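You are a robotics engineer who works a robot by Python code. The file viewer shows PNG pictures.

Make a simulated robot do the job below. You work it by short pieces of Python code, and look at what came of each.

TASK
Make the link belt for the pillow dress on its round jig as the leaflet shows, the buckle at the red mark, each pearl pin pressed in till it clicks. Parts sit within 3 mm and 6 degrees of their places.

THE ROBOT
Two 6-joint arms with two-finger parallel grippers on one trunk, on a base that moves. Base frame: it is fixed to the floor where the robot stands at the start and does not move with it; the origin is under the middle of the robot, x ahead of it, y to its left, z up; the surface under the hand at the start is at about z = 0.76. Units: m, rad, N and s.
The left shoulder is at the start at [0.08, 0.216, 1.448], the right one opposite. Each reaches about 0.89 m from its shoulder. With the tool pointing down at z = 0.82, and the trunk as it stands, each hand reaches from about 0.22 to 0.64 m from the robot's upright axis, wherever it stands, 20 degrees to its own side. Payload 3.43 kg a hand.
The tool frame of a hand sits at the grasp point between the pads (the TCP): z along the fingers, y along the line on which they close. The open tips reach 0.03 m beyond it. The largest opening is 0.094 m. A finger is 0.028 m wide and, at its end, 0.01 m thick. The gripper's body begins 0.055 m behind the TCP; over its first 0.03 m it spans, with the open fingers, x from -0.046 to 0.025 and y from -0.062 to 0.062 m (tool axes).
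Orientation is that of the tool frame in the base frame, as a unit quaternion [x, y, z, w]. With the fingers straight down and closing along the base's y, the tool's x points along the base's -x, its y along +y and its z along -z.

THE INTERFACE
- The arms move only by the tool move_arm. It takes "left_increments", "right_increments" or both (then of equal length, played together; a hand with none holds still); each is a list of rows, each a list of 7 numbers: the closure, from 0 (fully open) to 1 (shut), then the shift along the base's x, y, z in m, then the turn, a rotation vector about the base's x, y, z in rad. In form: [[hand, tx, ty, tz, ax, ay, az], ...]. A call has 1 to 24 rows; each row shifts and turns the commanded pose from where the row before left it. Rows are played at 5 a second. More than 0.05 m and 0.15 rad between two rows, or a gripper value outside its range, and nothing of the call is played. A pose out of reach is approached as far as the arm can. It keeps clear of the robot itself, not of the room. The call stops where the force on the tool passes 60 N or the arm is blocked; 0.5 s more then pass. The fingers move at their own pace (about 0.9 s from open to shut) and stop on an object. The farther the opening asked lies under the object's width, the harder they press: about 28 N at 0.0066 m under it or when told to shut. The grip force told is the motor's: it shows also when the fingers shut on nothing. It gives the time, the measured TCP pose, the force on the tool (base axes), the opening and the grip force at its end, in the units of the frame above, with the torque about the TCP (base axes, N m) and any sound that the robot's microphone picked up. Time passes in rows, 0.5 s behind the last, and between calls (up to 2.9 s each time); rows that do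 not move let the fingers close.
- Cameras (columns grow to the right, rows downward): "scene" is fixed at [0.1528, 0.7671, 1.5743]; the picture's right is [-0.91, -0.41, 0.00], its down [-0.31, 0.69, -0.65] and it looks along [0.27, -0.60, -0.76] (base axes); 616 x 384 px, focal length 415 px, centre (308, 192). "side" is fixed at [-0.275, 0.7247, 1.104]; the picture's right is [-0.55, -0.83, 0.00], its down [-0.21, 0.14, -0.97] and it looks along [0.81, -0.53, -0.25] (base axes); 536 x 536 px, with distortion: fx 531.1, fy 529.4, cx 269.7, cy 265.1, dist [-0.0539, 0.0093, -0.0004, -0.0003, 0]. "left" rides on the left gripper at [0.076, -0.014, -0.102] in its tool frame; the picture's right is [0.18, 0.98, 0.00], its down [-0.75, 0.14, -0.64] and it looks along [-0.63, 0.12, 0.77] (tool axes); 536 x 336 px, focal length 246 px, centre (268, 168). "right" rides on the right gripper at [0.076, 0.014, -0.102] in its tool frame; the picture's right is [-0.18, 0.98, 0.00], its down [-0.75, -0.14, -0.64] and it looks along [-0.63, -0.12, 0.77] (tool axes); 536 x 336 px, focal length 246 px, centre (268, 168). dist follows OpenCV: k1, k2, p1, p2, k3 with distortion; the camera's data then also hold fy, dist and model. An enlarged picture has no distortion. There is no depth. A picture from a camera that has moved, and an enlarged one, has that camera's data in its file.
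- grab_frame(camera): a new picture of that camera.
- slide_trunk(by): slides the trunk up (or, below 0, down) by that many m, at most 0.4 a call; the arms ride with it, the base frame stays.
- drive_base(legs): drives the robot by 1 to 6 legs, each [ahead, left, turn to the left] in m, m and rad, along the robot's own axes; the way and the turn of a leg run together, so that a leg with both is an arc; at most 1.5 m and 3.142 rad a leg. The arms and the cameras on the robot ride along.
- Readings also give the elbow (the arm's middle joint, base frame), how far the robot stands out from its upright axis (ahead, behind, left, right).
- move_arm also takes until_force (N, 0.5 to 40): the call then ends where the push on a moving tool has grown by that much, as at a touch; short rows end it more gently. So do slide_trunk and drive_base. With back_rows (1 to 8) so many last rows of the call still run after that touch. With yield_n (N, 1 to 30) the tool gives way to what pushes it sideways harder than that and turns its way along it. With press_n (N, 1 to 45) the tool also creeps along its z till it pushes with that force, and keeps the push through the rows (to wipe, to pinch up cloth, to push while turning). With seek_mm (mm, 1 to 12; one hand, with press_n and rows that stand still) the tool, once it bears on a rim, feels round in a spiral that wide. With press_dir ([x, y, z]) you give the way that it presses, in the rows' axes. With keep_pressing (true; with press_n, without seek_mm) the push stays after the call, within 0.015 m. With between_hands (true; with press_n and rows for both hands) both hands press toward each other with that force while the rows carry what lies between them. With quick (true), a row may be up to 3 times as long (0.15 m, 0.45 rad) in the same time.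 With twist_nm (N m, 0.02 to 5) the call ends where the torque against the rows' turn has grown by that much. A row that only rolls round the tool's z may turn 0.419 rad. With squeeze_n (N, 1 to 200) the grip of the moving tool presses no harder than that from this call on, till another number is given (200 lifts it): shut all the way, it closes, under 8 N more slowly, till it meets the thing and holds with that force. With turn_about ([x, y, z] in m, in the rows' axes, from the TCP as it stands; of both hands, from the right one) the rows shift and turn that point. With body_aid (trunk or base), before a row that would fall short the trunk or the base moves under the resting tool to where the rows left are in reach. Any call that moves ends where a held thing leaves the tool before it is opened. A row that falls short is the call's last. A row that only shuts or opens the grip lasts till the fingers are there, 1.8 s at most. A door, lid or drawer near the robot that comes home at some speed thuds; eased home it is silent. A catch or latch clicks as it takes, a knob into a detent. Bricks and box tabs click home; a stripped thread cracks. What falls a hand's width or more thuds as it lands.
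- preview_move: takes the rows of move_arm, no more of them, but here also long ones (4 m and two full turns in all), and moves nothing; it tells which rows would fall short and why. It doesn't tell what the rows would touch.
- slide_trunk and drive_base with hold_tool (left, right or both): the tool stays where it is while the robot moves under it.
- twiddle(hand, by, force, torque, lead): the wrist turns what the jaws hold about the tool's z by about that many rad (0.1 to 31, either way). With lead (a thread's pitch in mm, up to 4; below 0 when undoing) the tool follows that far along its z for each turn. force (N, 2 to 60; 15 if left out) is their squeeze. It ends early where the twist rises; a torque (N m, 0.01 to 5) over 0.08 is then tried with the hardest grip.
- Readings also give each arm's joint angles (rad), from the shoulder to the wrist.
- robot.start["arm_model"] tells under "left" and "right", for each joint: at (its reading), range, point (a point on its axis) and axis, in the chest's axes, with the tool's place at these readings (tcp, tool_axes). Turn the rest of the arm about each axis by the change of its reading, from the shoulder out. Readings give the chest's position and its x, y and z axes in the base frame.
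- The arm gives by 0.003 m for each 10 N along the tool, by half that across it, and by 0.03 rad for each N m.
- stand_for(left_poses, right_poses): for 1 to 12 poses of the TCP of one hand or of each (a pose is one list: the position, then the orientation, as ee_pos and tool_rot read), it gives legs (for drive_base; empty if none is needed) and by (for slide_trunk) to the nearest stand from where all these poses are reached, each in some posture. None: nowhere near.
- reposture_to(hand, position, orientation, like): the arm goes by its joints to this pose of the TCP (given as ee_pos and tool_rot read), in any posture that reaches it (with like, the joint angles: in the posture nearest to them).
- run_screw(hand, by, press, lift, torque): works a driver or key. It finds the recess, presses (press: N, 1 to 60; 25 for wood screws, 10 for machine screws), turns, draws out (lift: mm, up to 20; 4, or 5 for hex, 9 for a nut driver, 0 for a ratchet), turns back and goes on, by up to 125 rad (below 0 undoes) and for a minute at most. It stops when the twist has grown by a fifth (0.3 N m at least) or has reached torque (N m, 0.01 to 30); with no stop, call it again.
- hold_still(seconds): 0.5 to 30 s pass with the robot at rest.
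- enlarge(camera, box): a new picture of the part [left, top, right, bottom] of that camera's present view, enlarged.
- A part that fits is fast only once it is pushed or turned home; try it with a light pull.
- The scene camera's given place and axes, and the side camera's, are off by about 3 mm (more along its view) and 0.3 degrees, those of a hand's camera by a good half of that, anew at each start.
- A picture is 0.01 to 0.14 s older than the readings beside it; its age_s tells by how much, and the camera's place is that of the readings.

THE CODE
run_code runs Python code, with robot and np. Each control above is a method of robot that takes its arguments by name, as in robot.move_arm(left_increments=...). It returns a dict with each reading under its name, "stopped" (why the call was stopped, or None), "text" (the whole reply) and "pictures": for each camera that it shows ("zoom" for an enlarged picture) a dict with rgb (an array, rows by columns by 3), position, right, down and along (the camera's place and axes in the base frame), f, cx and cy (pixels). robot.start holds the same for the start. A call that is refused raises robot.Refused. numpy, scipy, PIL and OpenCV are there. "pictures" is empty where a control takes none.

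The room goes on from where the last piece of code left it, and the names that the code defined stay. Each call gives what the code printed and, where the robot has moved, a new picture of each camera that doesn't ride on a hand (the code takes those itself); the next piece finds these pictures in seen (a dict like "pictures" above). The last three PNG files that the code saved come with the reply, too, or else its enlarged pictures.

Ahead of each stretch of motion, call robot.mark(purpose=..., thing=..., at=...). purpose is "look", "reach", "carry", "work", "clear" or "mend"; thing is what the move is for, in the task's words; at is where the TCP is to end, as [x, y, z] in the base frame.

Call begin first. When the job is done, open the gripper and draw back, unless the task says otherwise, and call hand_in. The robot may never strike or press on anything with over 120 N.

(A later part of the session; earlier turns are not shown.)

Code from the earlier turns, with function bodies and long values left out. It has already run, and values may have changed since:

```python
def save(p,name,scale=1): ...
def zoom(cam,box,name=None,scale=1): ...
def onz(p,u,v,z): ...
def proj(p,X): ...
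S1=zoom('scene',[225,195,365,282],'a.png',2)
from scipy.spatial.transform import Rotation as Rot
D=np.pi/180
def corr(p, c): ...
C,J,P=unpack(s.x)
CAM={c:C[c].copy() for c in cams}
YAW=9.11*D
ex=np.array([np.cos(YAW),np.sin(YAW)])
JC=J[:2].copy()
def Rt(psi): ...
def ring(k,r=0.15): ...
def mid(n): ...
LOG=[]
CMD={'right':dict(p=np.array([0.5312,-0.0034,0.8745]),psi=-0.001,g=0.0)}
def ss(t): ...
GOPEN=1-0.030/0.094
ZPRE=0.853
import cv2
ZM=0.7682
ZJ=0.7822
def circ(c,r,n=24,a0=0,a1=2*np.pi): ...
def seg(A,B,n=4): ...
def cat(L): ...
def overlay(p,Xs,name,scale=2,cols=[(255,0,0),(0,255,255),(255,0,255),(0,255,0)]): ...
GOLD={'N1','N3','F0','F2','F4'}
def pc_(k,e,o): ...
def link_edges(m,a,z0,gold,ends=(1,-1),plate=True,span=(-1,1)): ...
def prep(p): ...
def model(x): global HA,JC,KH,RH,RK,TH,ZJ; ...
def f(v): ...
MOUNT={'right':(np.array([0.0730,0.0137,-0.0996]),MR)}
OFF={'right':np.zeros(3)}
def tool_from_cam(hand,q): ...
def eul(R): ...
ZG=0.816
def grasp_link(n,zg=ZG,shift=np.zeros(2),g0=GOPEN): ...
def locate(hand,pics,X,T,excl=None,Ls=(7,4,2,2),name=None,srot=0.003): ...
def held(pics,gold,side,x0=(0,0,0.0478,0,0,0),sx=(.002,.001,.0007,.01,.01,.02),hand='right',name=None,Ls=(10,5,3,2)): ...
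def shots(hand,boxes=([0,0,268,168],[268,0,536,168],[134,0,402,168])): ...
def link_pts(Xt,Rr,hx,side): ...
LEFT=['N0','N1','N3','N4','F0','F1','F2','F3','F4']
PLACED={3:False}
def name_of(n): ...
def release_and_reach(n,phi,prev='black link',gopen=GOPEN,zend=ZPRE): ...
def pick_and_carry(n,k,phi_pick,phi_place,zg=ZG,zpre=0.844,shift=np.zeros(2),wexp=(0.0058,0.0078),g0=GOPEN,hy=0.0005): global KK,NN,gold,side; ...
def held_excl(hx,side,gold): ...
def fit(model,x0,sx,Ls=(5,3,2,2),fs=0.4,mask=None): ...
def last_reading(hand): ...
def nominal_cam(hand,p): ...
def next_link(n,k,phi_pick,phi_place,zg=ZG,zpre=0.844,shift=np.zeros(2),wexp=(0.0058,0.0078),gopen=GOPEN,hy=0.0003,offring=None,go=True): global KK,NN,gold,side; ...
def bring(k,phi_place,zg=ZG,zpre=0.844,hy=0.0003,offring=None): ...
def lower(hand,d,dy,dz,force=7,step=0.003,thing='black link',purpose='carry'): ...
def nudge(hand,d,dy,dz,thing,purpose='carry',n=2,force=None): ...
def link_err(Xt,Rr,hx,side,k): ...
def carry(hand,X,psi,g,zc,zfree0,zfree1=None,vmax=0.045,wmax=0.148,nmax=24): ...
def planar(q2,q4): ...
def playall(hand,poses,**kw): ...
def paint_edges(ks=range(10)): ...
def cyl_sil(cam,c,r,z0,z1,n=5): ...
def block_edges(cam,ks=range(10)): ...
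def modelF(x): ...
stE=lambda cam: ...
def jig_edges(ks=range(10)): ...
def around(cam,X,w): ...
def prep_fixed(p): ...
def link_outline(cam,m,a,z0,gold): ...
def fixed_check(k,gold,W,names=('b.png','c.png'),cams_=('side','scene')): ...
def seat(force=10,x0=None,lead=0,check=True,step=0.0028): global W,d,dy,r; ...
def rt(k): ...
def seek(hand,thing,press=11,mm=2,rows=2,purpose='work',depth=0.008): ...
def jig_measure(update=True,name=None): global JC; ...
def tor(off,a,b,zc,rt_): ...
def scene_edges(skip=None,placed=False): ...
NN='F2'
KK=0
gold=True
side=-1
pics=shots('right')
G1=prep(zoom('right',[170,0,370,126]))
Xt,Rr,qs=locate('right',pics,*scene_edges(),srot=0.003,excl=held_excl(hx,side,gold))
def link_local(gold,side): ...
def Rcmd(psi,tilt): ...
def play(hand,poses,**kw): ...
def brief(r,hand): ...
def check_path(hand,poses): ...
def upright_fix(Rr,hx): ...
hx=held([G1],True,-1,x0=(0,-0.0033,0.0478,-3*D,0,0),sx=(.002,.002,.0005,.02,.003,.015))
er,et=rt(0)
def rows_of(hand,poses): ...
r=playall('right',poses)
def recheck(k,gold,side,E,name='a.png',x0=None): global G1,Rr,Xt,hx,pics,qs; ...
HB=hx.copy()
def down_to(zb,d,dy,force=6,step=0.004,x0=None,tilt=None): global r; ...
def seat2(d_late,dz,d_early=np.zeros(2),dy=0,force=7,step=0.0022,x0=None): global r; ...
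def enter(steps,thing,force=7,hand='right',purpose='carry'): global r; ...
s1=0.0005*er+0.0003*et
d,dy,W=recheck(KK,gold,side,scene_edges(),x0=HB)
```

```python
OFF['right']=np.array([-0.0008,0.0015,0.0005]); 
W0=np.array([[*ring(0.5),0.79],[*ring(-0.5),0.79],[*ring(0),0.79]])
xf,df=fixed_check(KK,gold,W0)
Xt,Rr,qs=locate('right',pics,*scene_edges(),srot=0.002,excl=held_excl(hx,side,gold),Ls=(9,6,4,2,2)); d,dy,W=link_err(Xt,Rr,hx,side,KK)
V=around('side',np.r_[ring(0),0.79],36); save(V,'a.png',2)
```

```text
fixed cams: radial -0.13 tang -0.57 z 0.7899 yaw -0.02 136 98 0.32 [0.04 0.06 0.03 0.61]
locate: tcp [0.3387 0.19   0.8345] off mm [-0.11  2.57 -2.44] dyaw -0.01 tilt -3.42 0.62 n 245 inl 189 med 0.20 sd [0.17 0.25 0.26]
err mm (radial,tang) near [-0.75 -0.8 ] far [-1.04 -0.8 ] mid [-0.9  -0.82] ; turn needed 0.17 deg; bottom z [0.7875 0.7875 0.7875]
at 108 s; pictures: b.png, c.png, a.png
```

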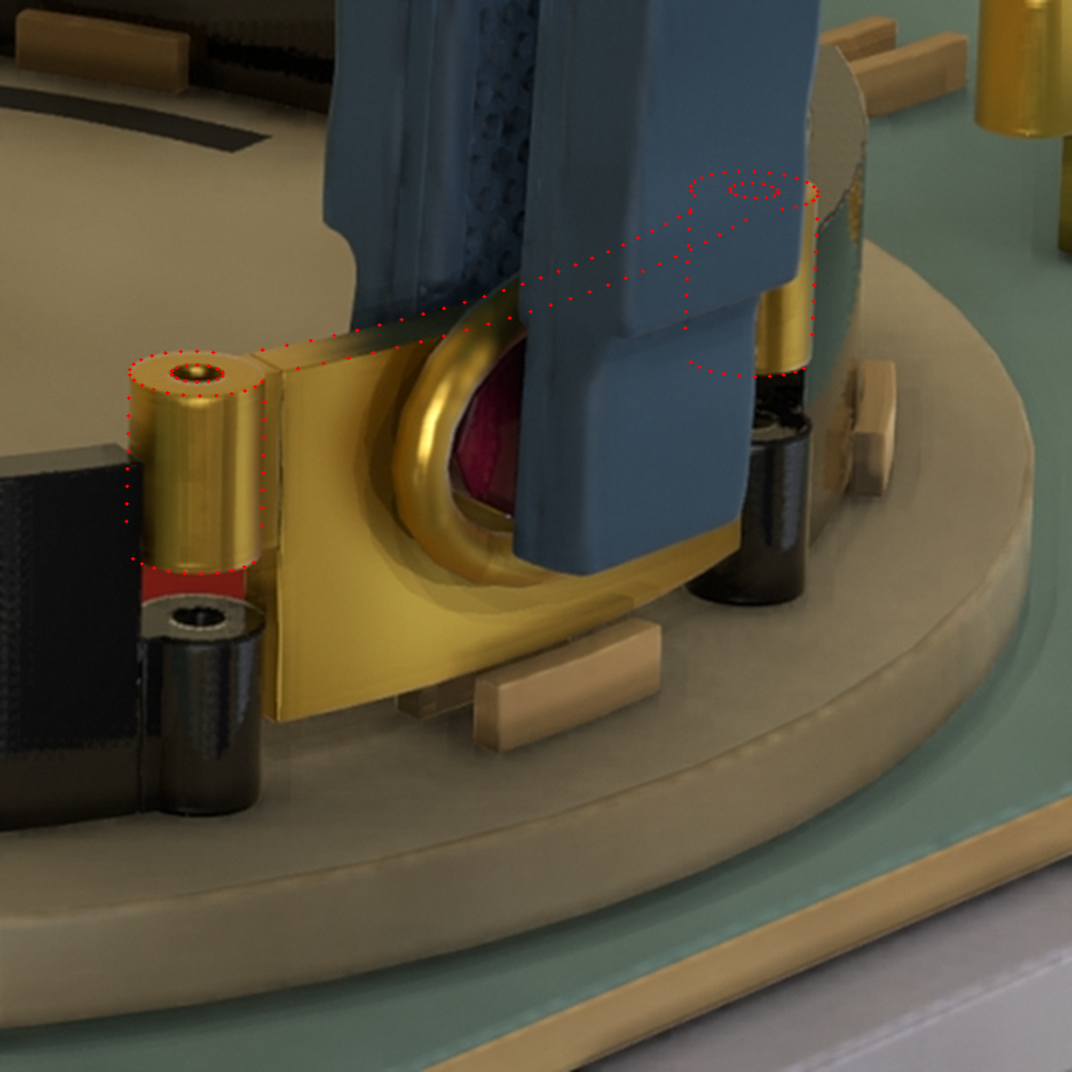

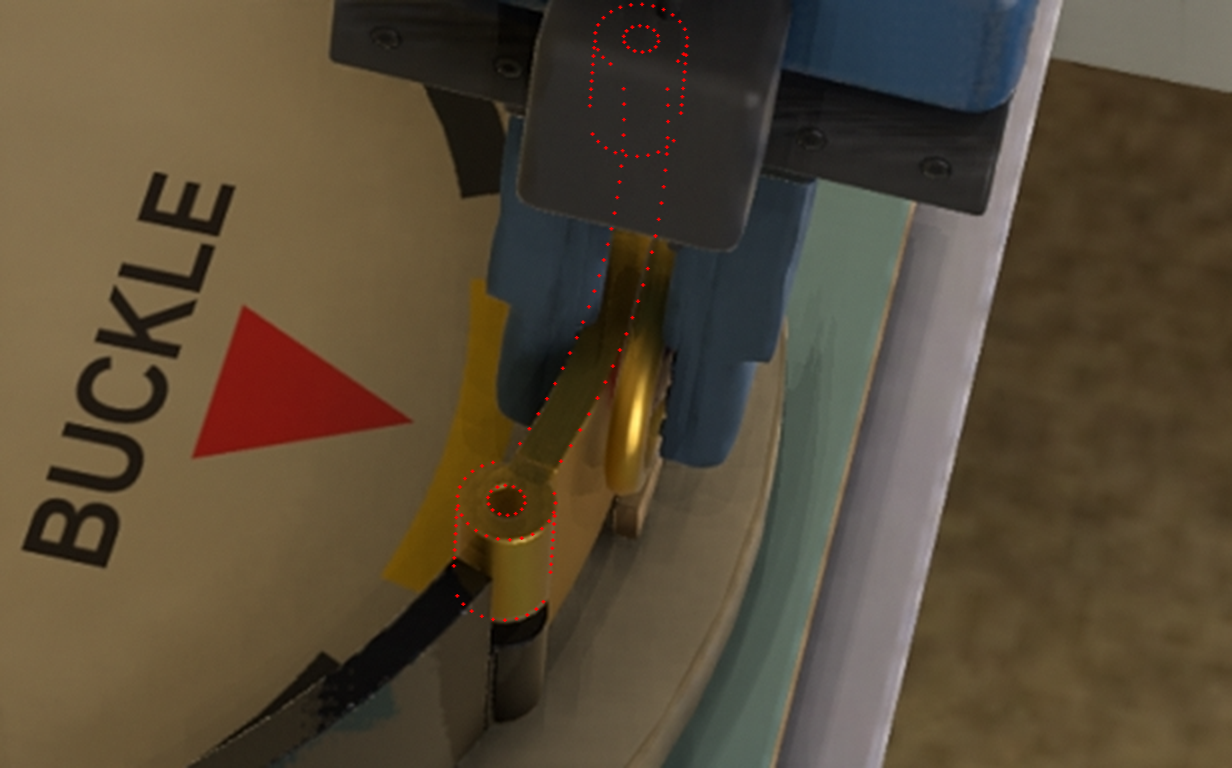

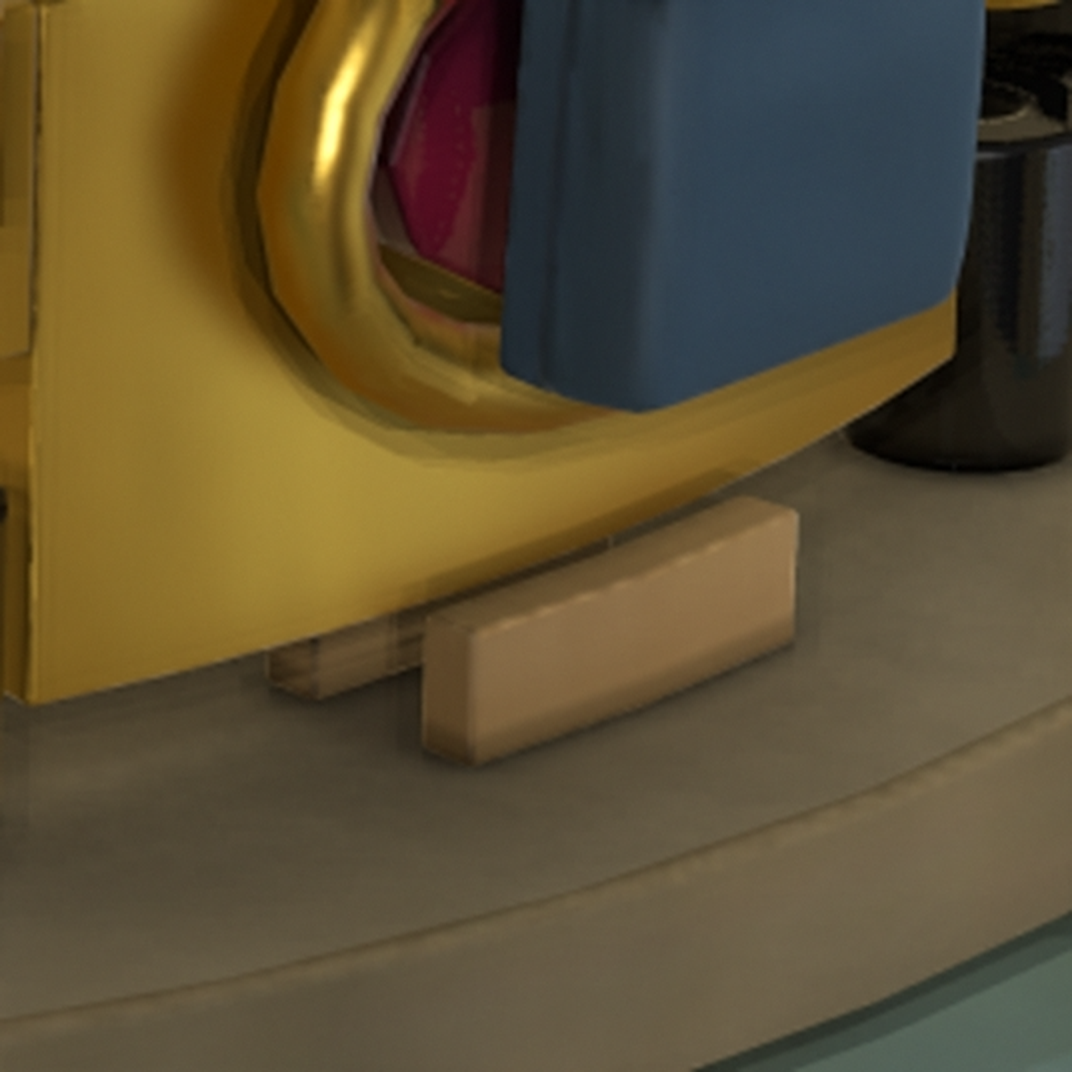

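```python
c=CMD['right']; robot.mark(purpose='carry',thing='buckle',at=list(map(float,c['p']-[0,0,0.008])))
r=play('right',[(c['p'].copy(),c['psi'],1.0)]*4,press_n=4)
print(r['text'].split('chest axes')[1])
W0[:,2]=0.79+r['right_ee_pos'][2]-0.8372
xf,df=fixed_check(KK,gold,W0)
```

```text
t=108.9 pos [0.3402, 0.1881, 0.8325] yaw 99.01 tilt -3.16 0.17 F [-0.2, 0.8, -0.6] T [-0.01, 0.02, 0.0] w 0.0141 gf 27.9 stop=None {'right_mean force': [-0.16, -0.05, 0.1]}
   read-cmd mm [ 1.4234  0.6598 -4.4   ] q [-0.59, -0.155, 0.0, 1.967, -0.035, -1.77, -0.991]
: [[0.988, 0.1547, -0.0001], [-0.1547, 0.988, 0.0], [0.0001, 0.0001, 1.0]]
fixed cams: radial -0.39 tang 0.16 z 0.7866 yaw 0.01 136 97 0.29 [0.04 0.05 0.03 0.62]
at 109 s; pictures: scene, side, b.png, c.png
```

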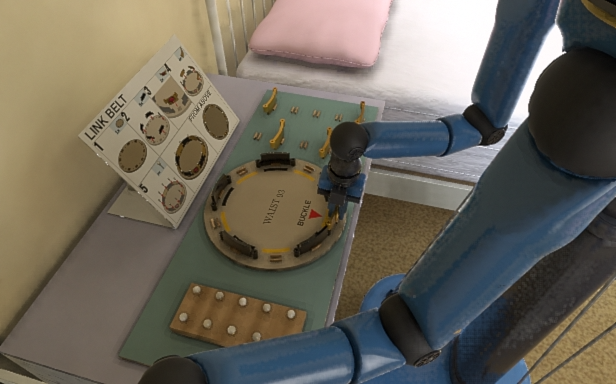

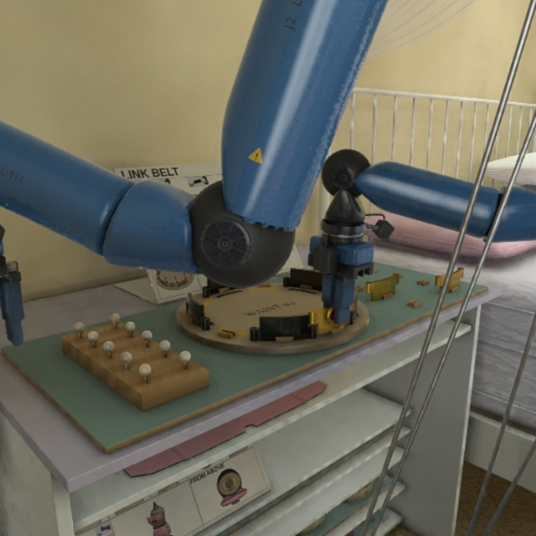

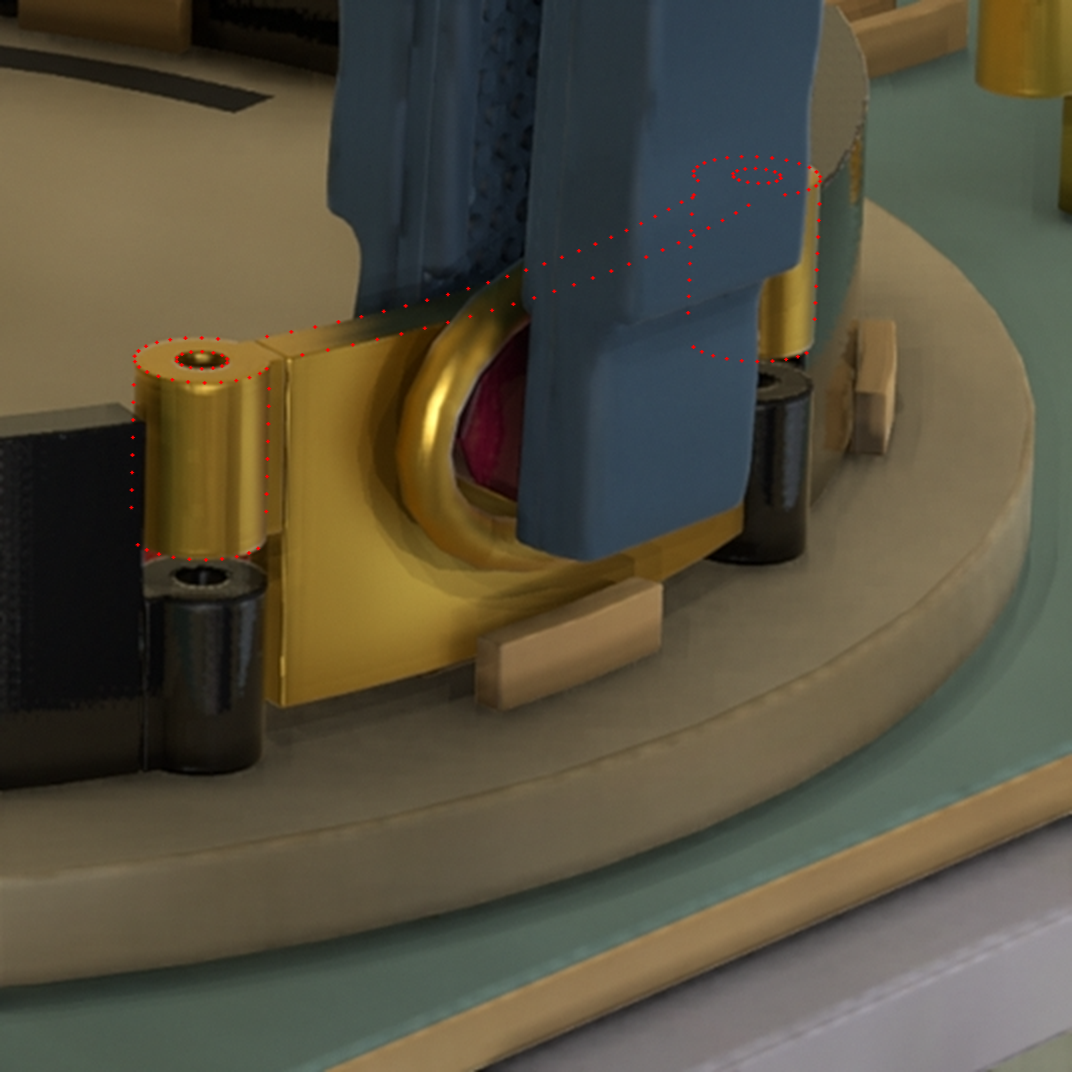

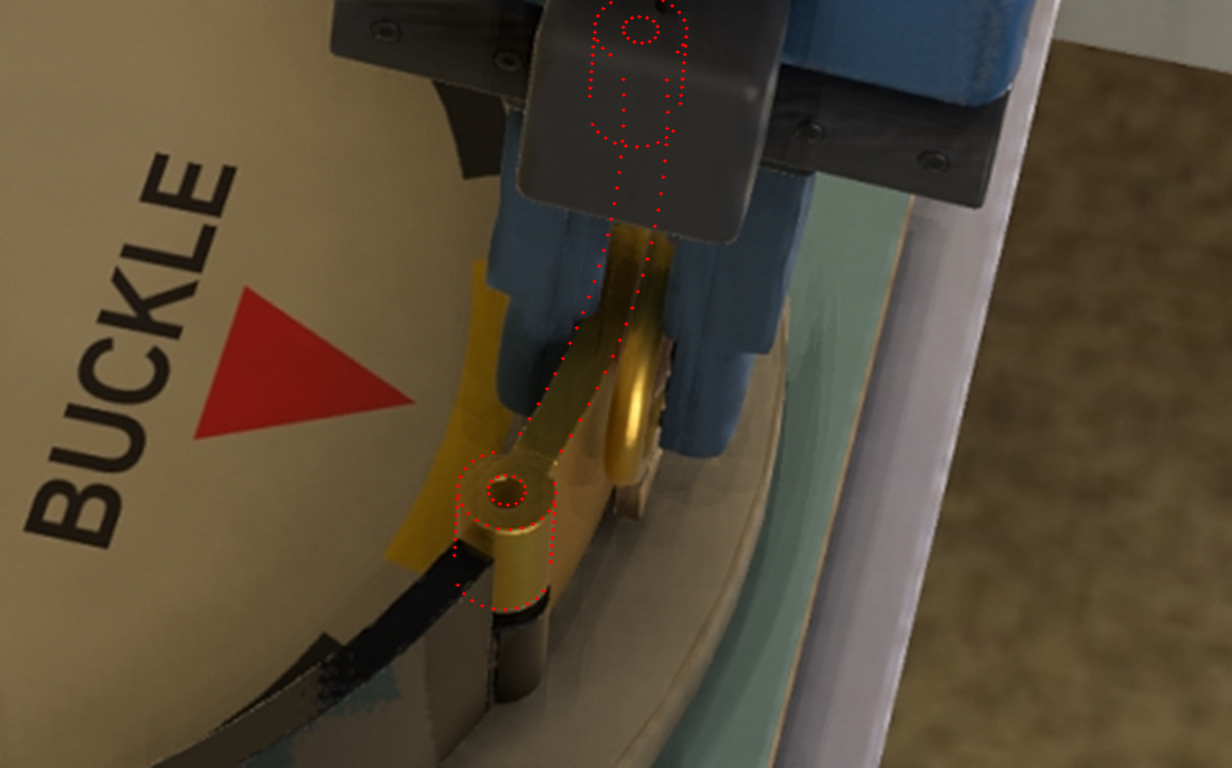

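```python
def creep(hand,thing,rows,press=4,shifts=None,purpose='carry',depth=0.005):
    global r
    c=CMD[hand]; robot.mark(purpose=purpose,thing=thing,at=list(map(float,c['p']-[0,0,depth])))
    p0=c['p'].copy(); sh=[np.zeros(2)]*rows if shifts is None else shifts
    r=play(hand,[(p0+np.r_[s_,0],c['psi'],c['g']) for s_ in sh],press_n=press)
    c['p'][2]=r[hand+'_ee_pos'][2]-0.0003
    return r
CMD['right']['p'][2]=0.8332
creep('right','buckle',7)
W0[:,2]=ZJ
xf,df=fixed_check(KK,gold,W0)
```

```text
t=110.6 pos [0.3406, 0.1887, 0.8288] yaw 99.02 tilt -3.23 0.25 F [0.1, -1.4, 4.0] T [0.05, 0.01, -0.01] w 0.0141 gf 28.1 stop=None {'right_mean force': [-0.49, -0.63, 1.88]}
   read-cmd mm [ 1.8234  1.2598 -4.4   ] q [-0.59, -0.157, 0.0, 1.955, -0.035, -1.754, -0.991]
fixed cams: radial -0.38 tang 0.12 z 0.7821 yaw 0.03 138 111 0.25 [0.04 0.06 0.03 0.56]
at 111 s; pictures: scene, side, b.png, c.png
```

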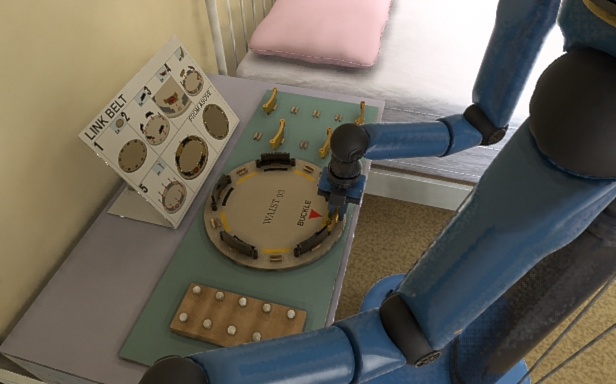

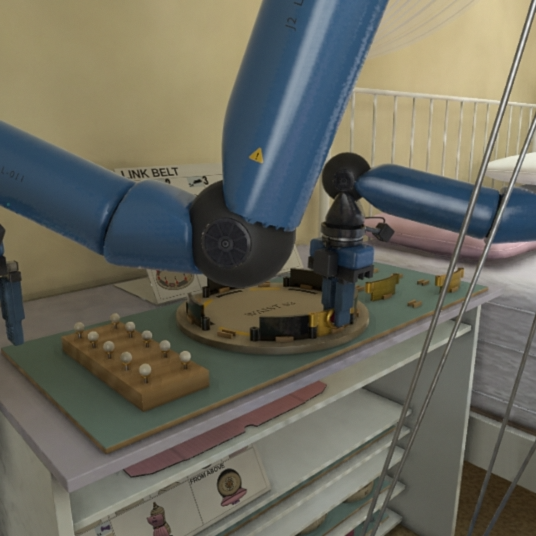

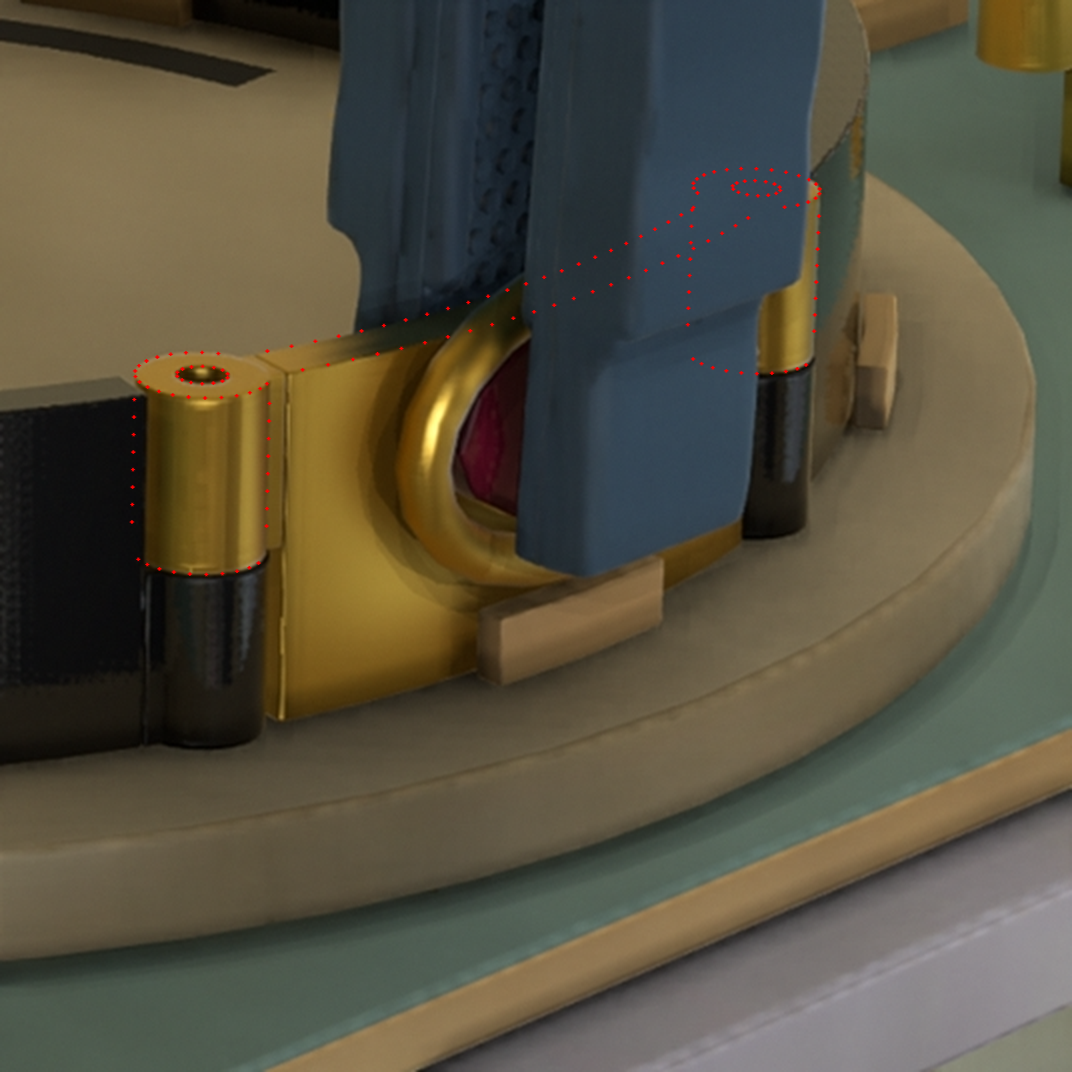

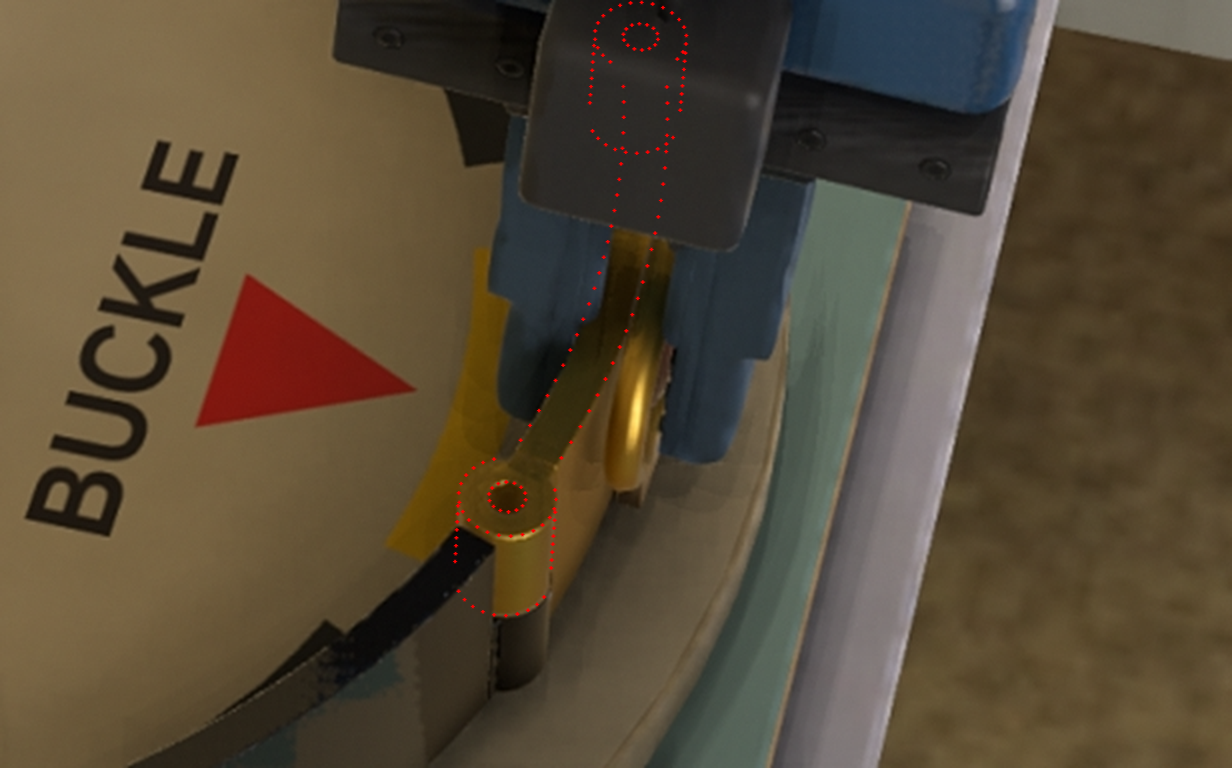

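```python
def release_and_reach(n,phi,gopen=GOPEN,zend=ZPRE,fix=np.zeros(2)):
    global NN,gold,side,r,pics,Xt,Rr,qs
    c=CMD['right']; PLACED[KK]=gold
    robot.mark(purpose='clear',thing=name_of(NN),at=list(map(float,c['p']+[0,0,0.03])))
    play('right',[(c['p'].copy(),c['psi'],gopen)])
    NN=n; gold=n in GOLD; side=1 if phi<0 else -1
    tgt=np.r_[mid(n),zend]-OFF['right']; t0=c['tilt'].copy()
    poses=carry('right',tgt,YAW+phi*D,gopen,0.872,0.858,0.855); m=len(poses)
    poses=[(*p_,t0+(fix-t0)*float(ss((i-1)/(m-3)))) for i,p_ in enumerate(poses)]
    robot.mark(purpose='reach',thing=name_of(n),at=[*map(float,tgt[:2]),ZG])
    r=playall('right',poses)
    OFF['right']=np.array(r['right_ee_pos'])-c['p']+[-0.0014,0.0003,0.0005]
    pics=shots('right'); Xt,Rr,qs=locate('right',pics,*scene_edges(),srot=0.003,Ls=(9,6,4,2,2)); overlay(qs[3],[scene_edges()[0]],'a.png')
OFF['right']=np.array([-0.0006,0.001,0.0])
release_and_reach('N1',90)
jig_measure()
LP={}
def measure_links(ks,show=None):
    for k in ks:
        W0=np.array([[*ring(k+0.5),ZJ],[*ring(k-0.5),ZJ],[*ring(k),ZJ]]); print(k,end=' ')
        x,_=fixed_check(k,PLACED[k],W0,names=('b.png','c.png') if k==show else (None,None)); LP[k]=x
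measure_links(PLACED,show=7)
```

```text
t=111.8 pos [0.3409, 0.1888, 0.8285] yaw 99.09 tilt -3.16 0.17 F [-0.4, -1.3, 0.1] T [-0.01, 0.03, -0.03] w 0.0303 gf 0.0 stop=None {'right_mean force': [0.06, -0.23, 0.48]}
   read-cmd mm [2.1234 1.3598 0.    ] q [-0.59, -0.157, 0.0, 1.955, -0.035, -1.756, -0.99]
t=114.4 pos [0.4568, -0.0409, 0.8532] yaw 99.08 tilt -0.35 -0.30 F [-0.7, -0.8, 0.3] T [-0.01, 0.02, 0.0] w 0.0303 gf 0.1 stop=None 
   read-cmd mm [1.3474 0.9621 0.2   ] q [0.23, -0.012, 0.0, 1.881, -0.003, -1.862, -1.805]
locate: tcp [ 0.4554 -0.0409  0.8521] off mm [-0.05  0.97 -0.92] dyaw -0.03 tilt -0.37 -0.16 n 448 inl 411 med 0.24 sd [0.11 0.19 0.11]
jig moved mm [0.01 0.01] deg -0.002 1015 935 0.22 total [ 0.07 -0.22] 0.074
3 fixed cams: radial -0.27 tang -0.68 z 0.7822 yaw -0.30 281 140 0.7 [0.08 0.05 0.04 1.23]
7 fixed cams: radial -0.24 tang -0.20 z 0.7821 yaw -0.30 249 113 0.81 [0.03 0.08 0.04 0.56]
5 fixed cams: radial -0.30 tang -0.19 z 0.7822 yaw 0.29 186 102 0.61 [0.05 0.06 0.05 0.91]
1 fixed cams: radial -0.16 tang 0.04 z 0.7820 yaw -0.23 207 112 0.65 [0.03 0.08 0.06 0.68]
9 fixed cams: radial -0.35 tang 0.50 z 0.7821 yaw 0.23 243 99 0.81 [0.05 0.03 0.03 0.81]
0 fixed cams: radial -0.36 tang -0.00 z 0.7821 yaw 0.06 271 214 0.35 [0.02 0.04 0.02 0.42]
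at 114 s; pictures: scene, side, a.png, b.png, c.png
```

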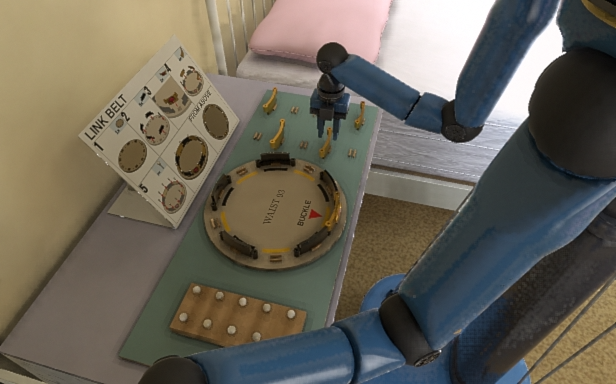

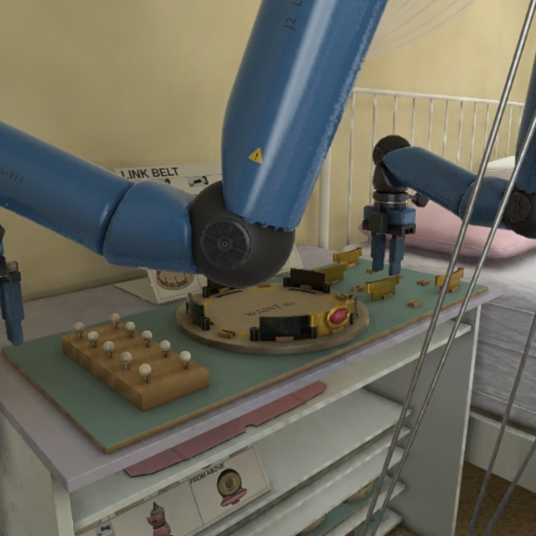

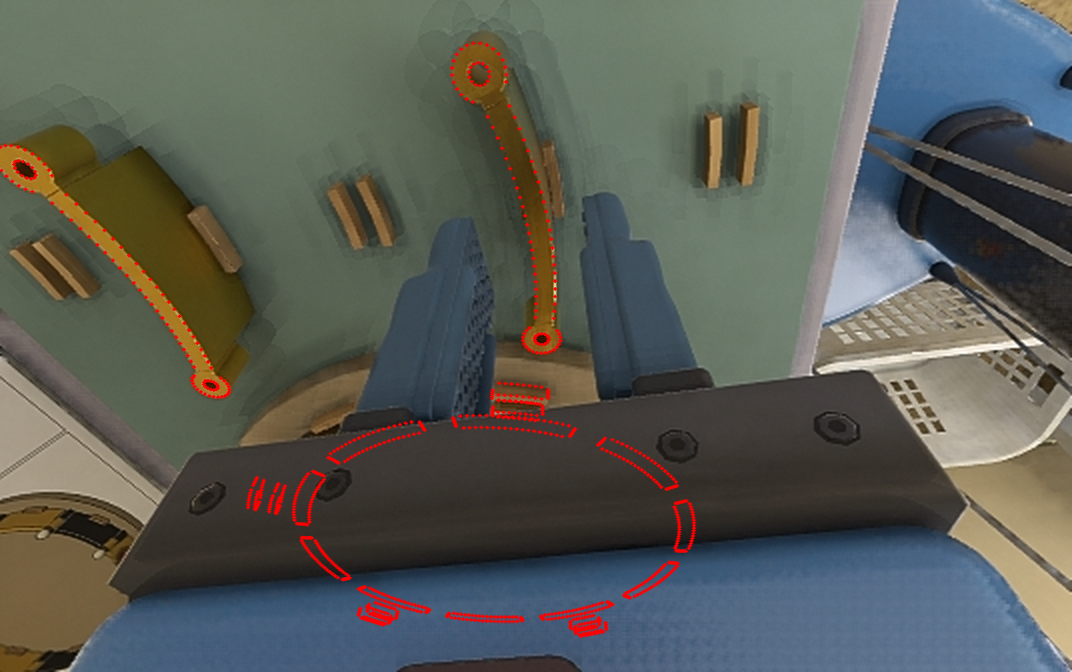

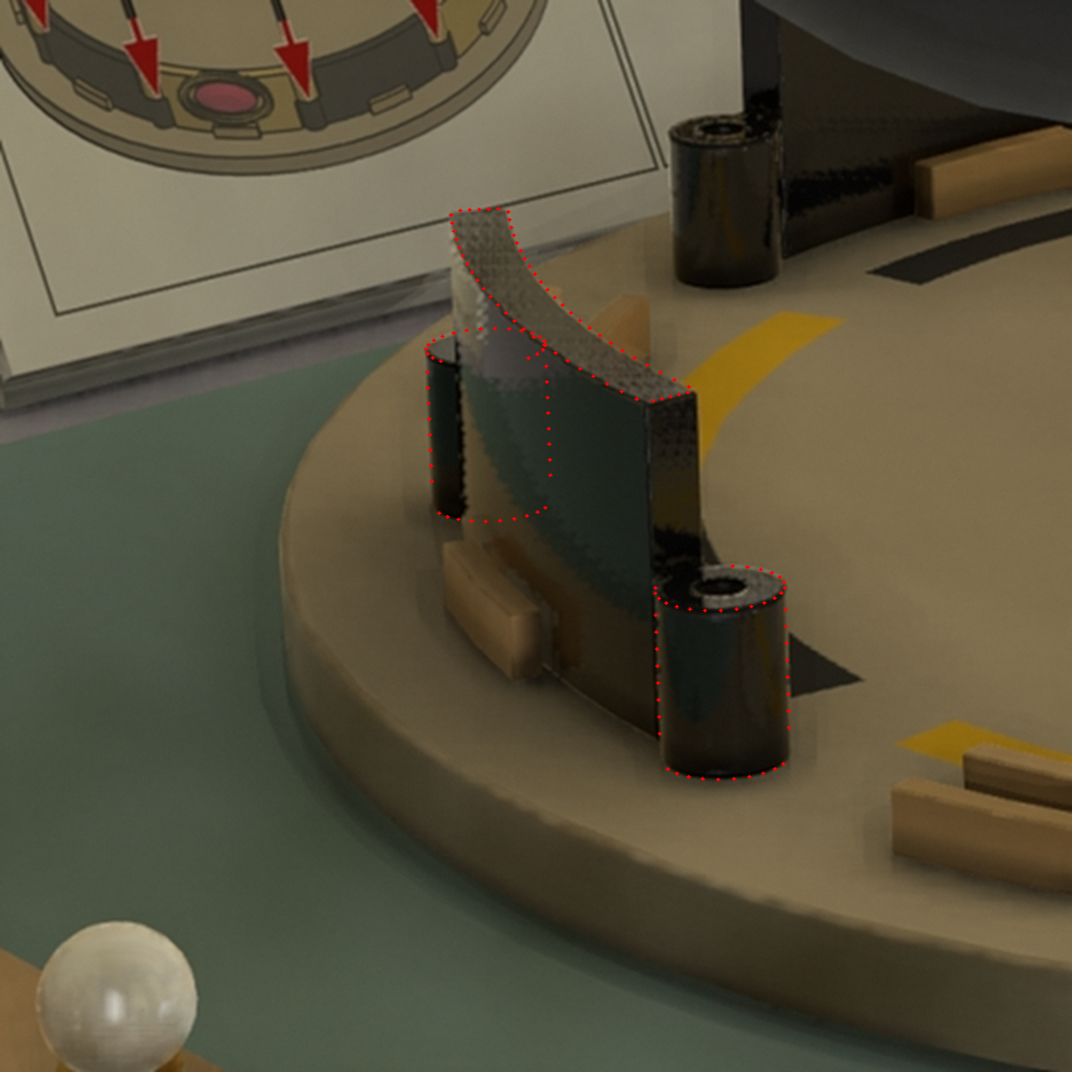

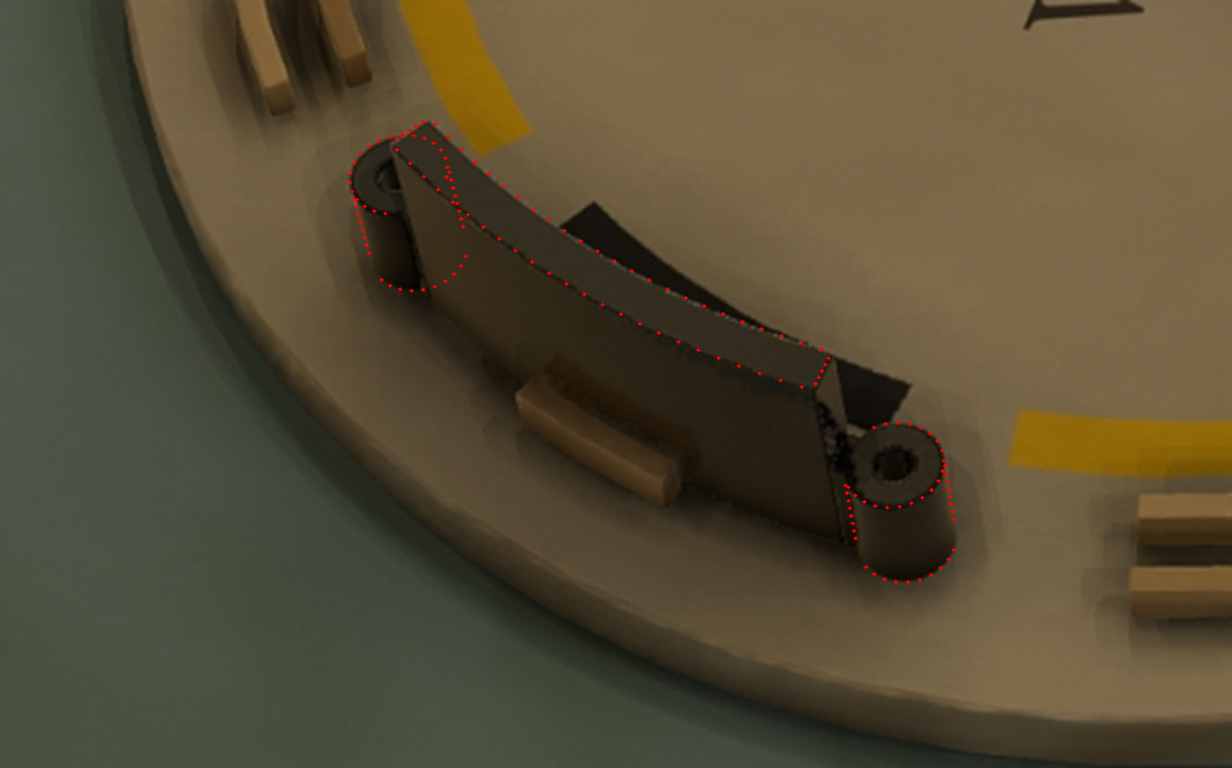

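```python
RB=-0.0003
def lpose(k):
    er,et=rt(k); x=LP.get(k,np.array([RB,0,ZJ,0])); return ring(k)+x[0]*er+x[1]*et, J[3]+k*36*D+x[3]
def placed_excl(p,X):
    if '_pm' not in p:
        m=np.zeros(p['rgb'].shape[:2],np.uint8)
        for k,g_ in PLACED.items():
            m0,a=lpose(k); c=m0-0.15*np.array([np.cos(a),np.sin(a)]); ts=np.linspace(-18*D,18*D,19)
            for i,tt in enumerate(ts):
                end=i in(0,18); rr=0.0085 if end else 0.005; zs=((0.02,0.04) if g_ else (0,0.02)) if (end or i in (1,17)) else (0,0.04)
                if i in (1,17) and not g_: zs=(0,0.04)
                Q=np.concatenate([circ([*(c+0.15*np.array([np.cos(a+tt),np.sin(a+tt)])),ZJ+z],rr,8)[0] for z in zs])
                if ((Q-p['position'])@p['along']).min()>0.02:
                    uv=proj(p,Q)
                    if abs(uv).max()<1e5: cv2.fillConvexPoly(m,cv2.convexHull(uv.astype(np.int32)),1)
        p['_pm']=m
    uv=proj(p,X).astype(int); H,W_=p['_pm'].shape
    return (p['_pm'][np.clip(uv[:,1],0,H-1),np.clip(uv[:,0],0,W_-1)]>0)&(X[:,2]<ZJ+0.012)
TRI=None
def scene_edges(skip=None,hand='right'):
    c=CMD[hand]; cam=c['p']+Rt(c['psi'])@MOUNT[hand][0]
    L=[paint_edges(),block_edges(cam,[k for k in range(10) if k not in PLACED])]+[link_edges(mid(n),YAW+np.pi,ZM,n in GOLD) for n in LEFT if n!=skip]
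    for k,g_ in PLACED.items():
        if k in LP:
            ends=tuple(e for e in (1,-1) if g_ or (k+e)%10 not in PLACED)
            X,T=link_edges(*lpose(k),ZJ,g_,ends=ends)
            L.append((X,T))
    if TRI is not None: L+= [seg(tri_pts()[i],tri_pts()[(i+1)%3],10) for i in range(3)]
    return cat(L)
def tri_pts(T_=None):
    T_=TRI if T_ is None else T_; er,et=rt(0)
    return [np.r_[JC+T_[0]*er,ZJ],np.r_[JC+T_[1]*er+T_[2]*et,ZJ],np.r_[JC+T_[1]*er-T_[2]*et,ZJ]]
Vt=[around('scene',np.r_[JC+0.1*rt(0)[0],ZJ],80),around('side',np.r_[JC+0.1*rt(0)[0],ZJ],72)]
er,et=rt(0); print([( (onz(S1c,u/2,v/2,ZJ)[:2]-JC)@np.stack([er,et],1)) for S1c in [corr(S1,CAM['scene'])] for u,v in ((859,189),(762,124),(734,211))])
e0=[(onz(corr(S1,CAM['scene']),u/2,v/2,ZJ)[:2]-JC)@np.stack([er,et],1) for u,v in ((859,189),(762,124),(734,211))]
TRI,info=fit(lambda x:[(Vt[0],*cat([seg(tri_pts(x)[i],tri_pts(x)[(i+1)%3],10) for i in range(3)]))],[e0[0][0],(e0[1][0]+e0[2][0])/2,(e0[1][1]-e0[2][1])/2],[.001]*3); print(TRI,info)
def recheck(k,gold,side,E,name='a.png',x0=None):
    global pics,G1,Xt,Rr,qs,hx
    pics=shots('right'); G1=prep(zoom('right',[170,0,370,126])); pics.append(G1)
    if x0 is None:
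        hx=held([G1],gold,side,x0=(0,-0.00022-0.00033*side,0.0478,0,0,0),sx=(.002,.0001,.0003,.001,.001,.003))
    else: hx=held([G1],gold,side,x0=x0,sx=(.002,.001,.0005,.02,.002,.015))
    he=held_excl(hx,side,gold)
    OFF['right']=0.5*OFF['right']+0.5*(np.array(LOG[-1]['right_ee_pos'])-CMD['right']['p']+[-0.0014,0.0003,0.0005])
    Xt,Rr,qs=locate('right',pics,*E,srot=0.002,excl=lambda p,X: he(p,X)|placed_excl(p,X))
    if name:
        X,T=link_local(gold,side); piv=np.array([0,0,-0.03]); X=((X-piv)@Rot.from_rotvec(hx[3:]).as_matrix().T+piv+hx[:3])@Rr.T+Xt
        q=qs[-1]; overlay(q,[E[0][~(he(q,E[0])|placed_excl(q,E[0]))],X],name)
    print('lean fix deg',np.round(upright_fix(Rr,hx)/D,2))
    return link_err(Xt,Rr,hx,side,k)
def grasp_and_bring(k,phi_place,offring=None):
    global KK,r,d,dy,W
    c=CMD['right']; OFF['right']=Xt-c['p']; tgt=np.r_[mid(NN)+0.0003*ex,ZG]-OFF['right']; p0=c['p'].copy()
    robot.mark(purpose='reach',thing=name_of(NN),at=list(map(float,tgt)))
    poses=[(np.r_[p0[:2]+(tgt-p0)[:2]*a,p0[2]+(tgt-p0)[2]*b],c['psi'],GOPEN,np.zeros(2)) for a,b in ((0.7,0.2),(1,0.55),(1,0.85),(1,1))]+[(tgt,c['psi'],1.0)]
    r=play('right',poses); assert 0.0058<r['right_gripper_width']<0.0078 and not r['stopped']
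    LEFT.remove(NN); KK=k
    bring(k,phi_place,zpre=0.856,hy=0.0006,offring=OFF['right']+(0 if offring is None else np.array(offring)))
    d,dy,W=recheck(KK,gold,side,scene_edges())
CMD['right']['tilt']=np.array([-0.15,-0.3])*D
grasp_and_bring(8,18,offring=[-0.0002,0.0004,0])
xf,df=fixed_check(KK,gold,W)
```

```text
[array([0.1184, 0.0003]), array([0.0869, 0.0156]), array([ 0.0871, -0.0159])]
[0.1187 0.0867 0.016 ] {'n': 30, 'inl': 30, 'med': 0.024895073474586523, 'sd': array([0.0002, 0.    , 0.0001])}
t=116.5 pos [0.4574, -0.0411, 0.8144] yaw 99.08 tilt -0.22 0.26 F [0.4, -0.4, 0.0] T [0.02, 0.01, 0.02] w 0.0069 gf 27.7 stop=None 
   read-cmd mm [ 2.2005  0.6805 -2.5153] q [0.234, -0.023, 0.0, 1.778, 0.003, -1.752, -1.806]
t=120.4 pos [0.4243, 0.3457, 0.8566] yaw 26.93 tilt -0.05 -0.22 F [0.1, -0.3, -0.6] T [0.02, 0.02, 0.0] w 0.0069 gf 28.2 stop=None 
   read-cmd mm [ 1.946   1.1416 -0.3153] q [-0.698, 0.353, 0.0, 1.419, -0.002, -1.773, 0.382]
[-0.698, 0.353, 0.0, 1.419, -0.002, -1.773, 0.382] [[0.988, 0.1547, -0.0002], [-0.1547, 0.988, -0.0002], [0.0002, 0.0002, 1.0]]
held: mm [ 0.15  0.05 47.26] deg [-0.08  0.01 -0.03] n 107 inl 69 med 0.43 sd [0.04 0.06 0.17] [0.04 0.05 0.09]
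locate: tcp [0.4229 0.3463 0.8567] off mm [ 0.59  1.76 -0.26] dyaw -0.12 tilt -0.03 -0.06 n 364 inl 293 med 0.23 sd [0.1  0.15 0.12]
lean fix deg [-0.   -0.02]
err mm (radial,tang) near [-0.18 -0.75] far [-0.41 -0.75] mid [-0.3  -0.77] ; turn needed 0.14 deg; bottom z [0.8094 0.8094 0.8094]
fixed cams: radial 0.54 tang -0.68 z 0.8097 yaw 0.07 248 166 0.4 [0.03 0.02 0.03 0.49]
at 120 s; pictures: scene, side, a.png, b.png, c.png
```

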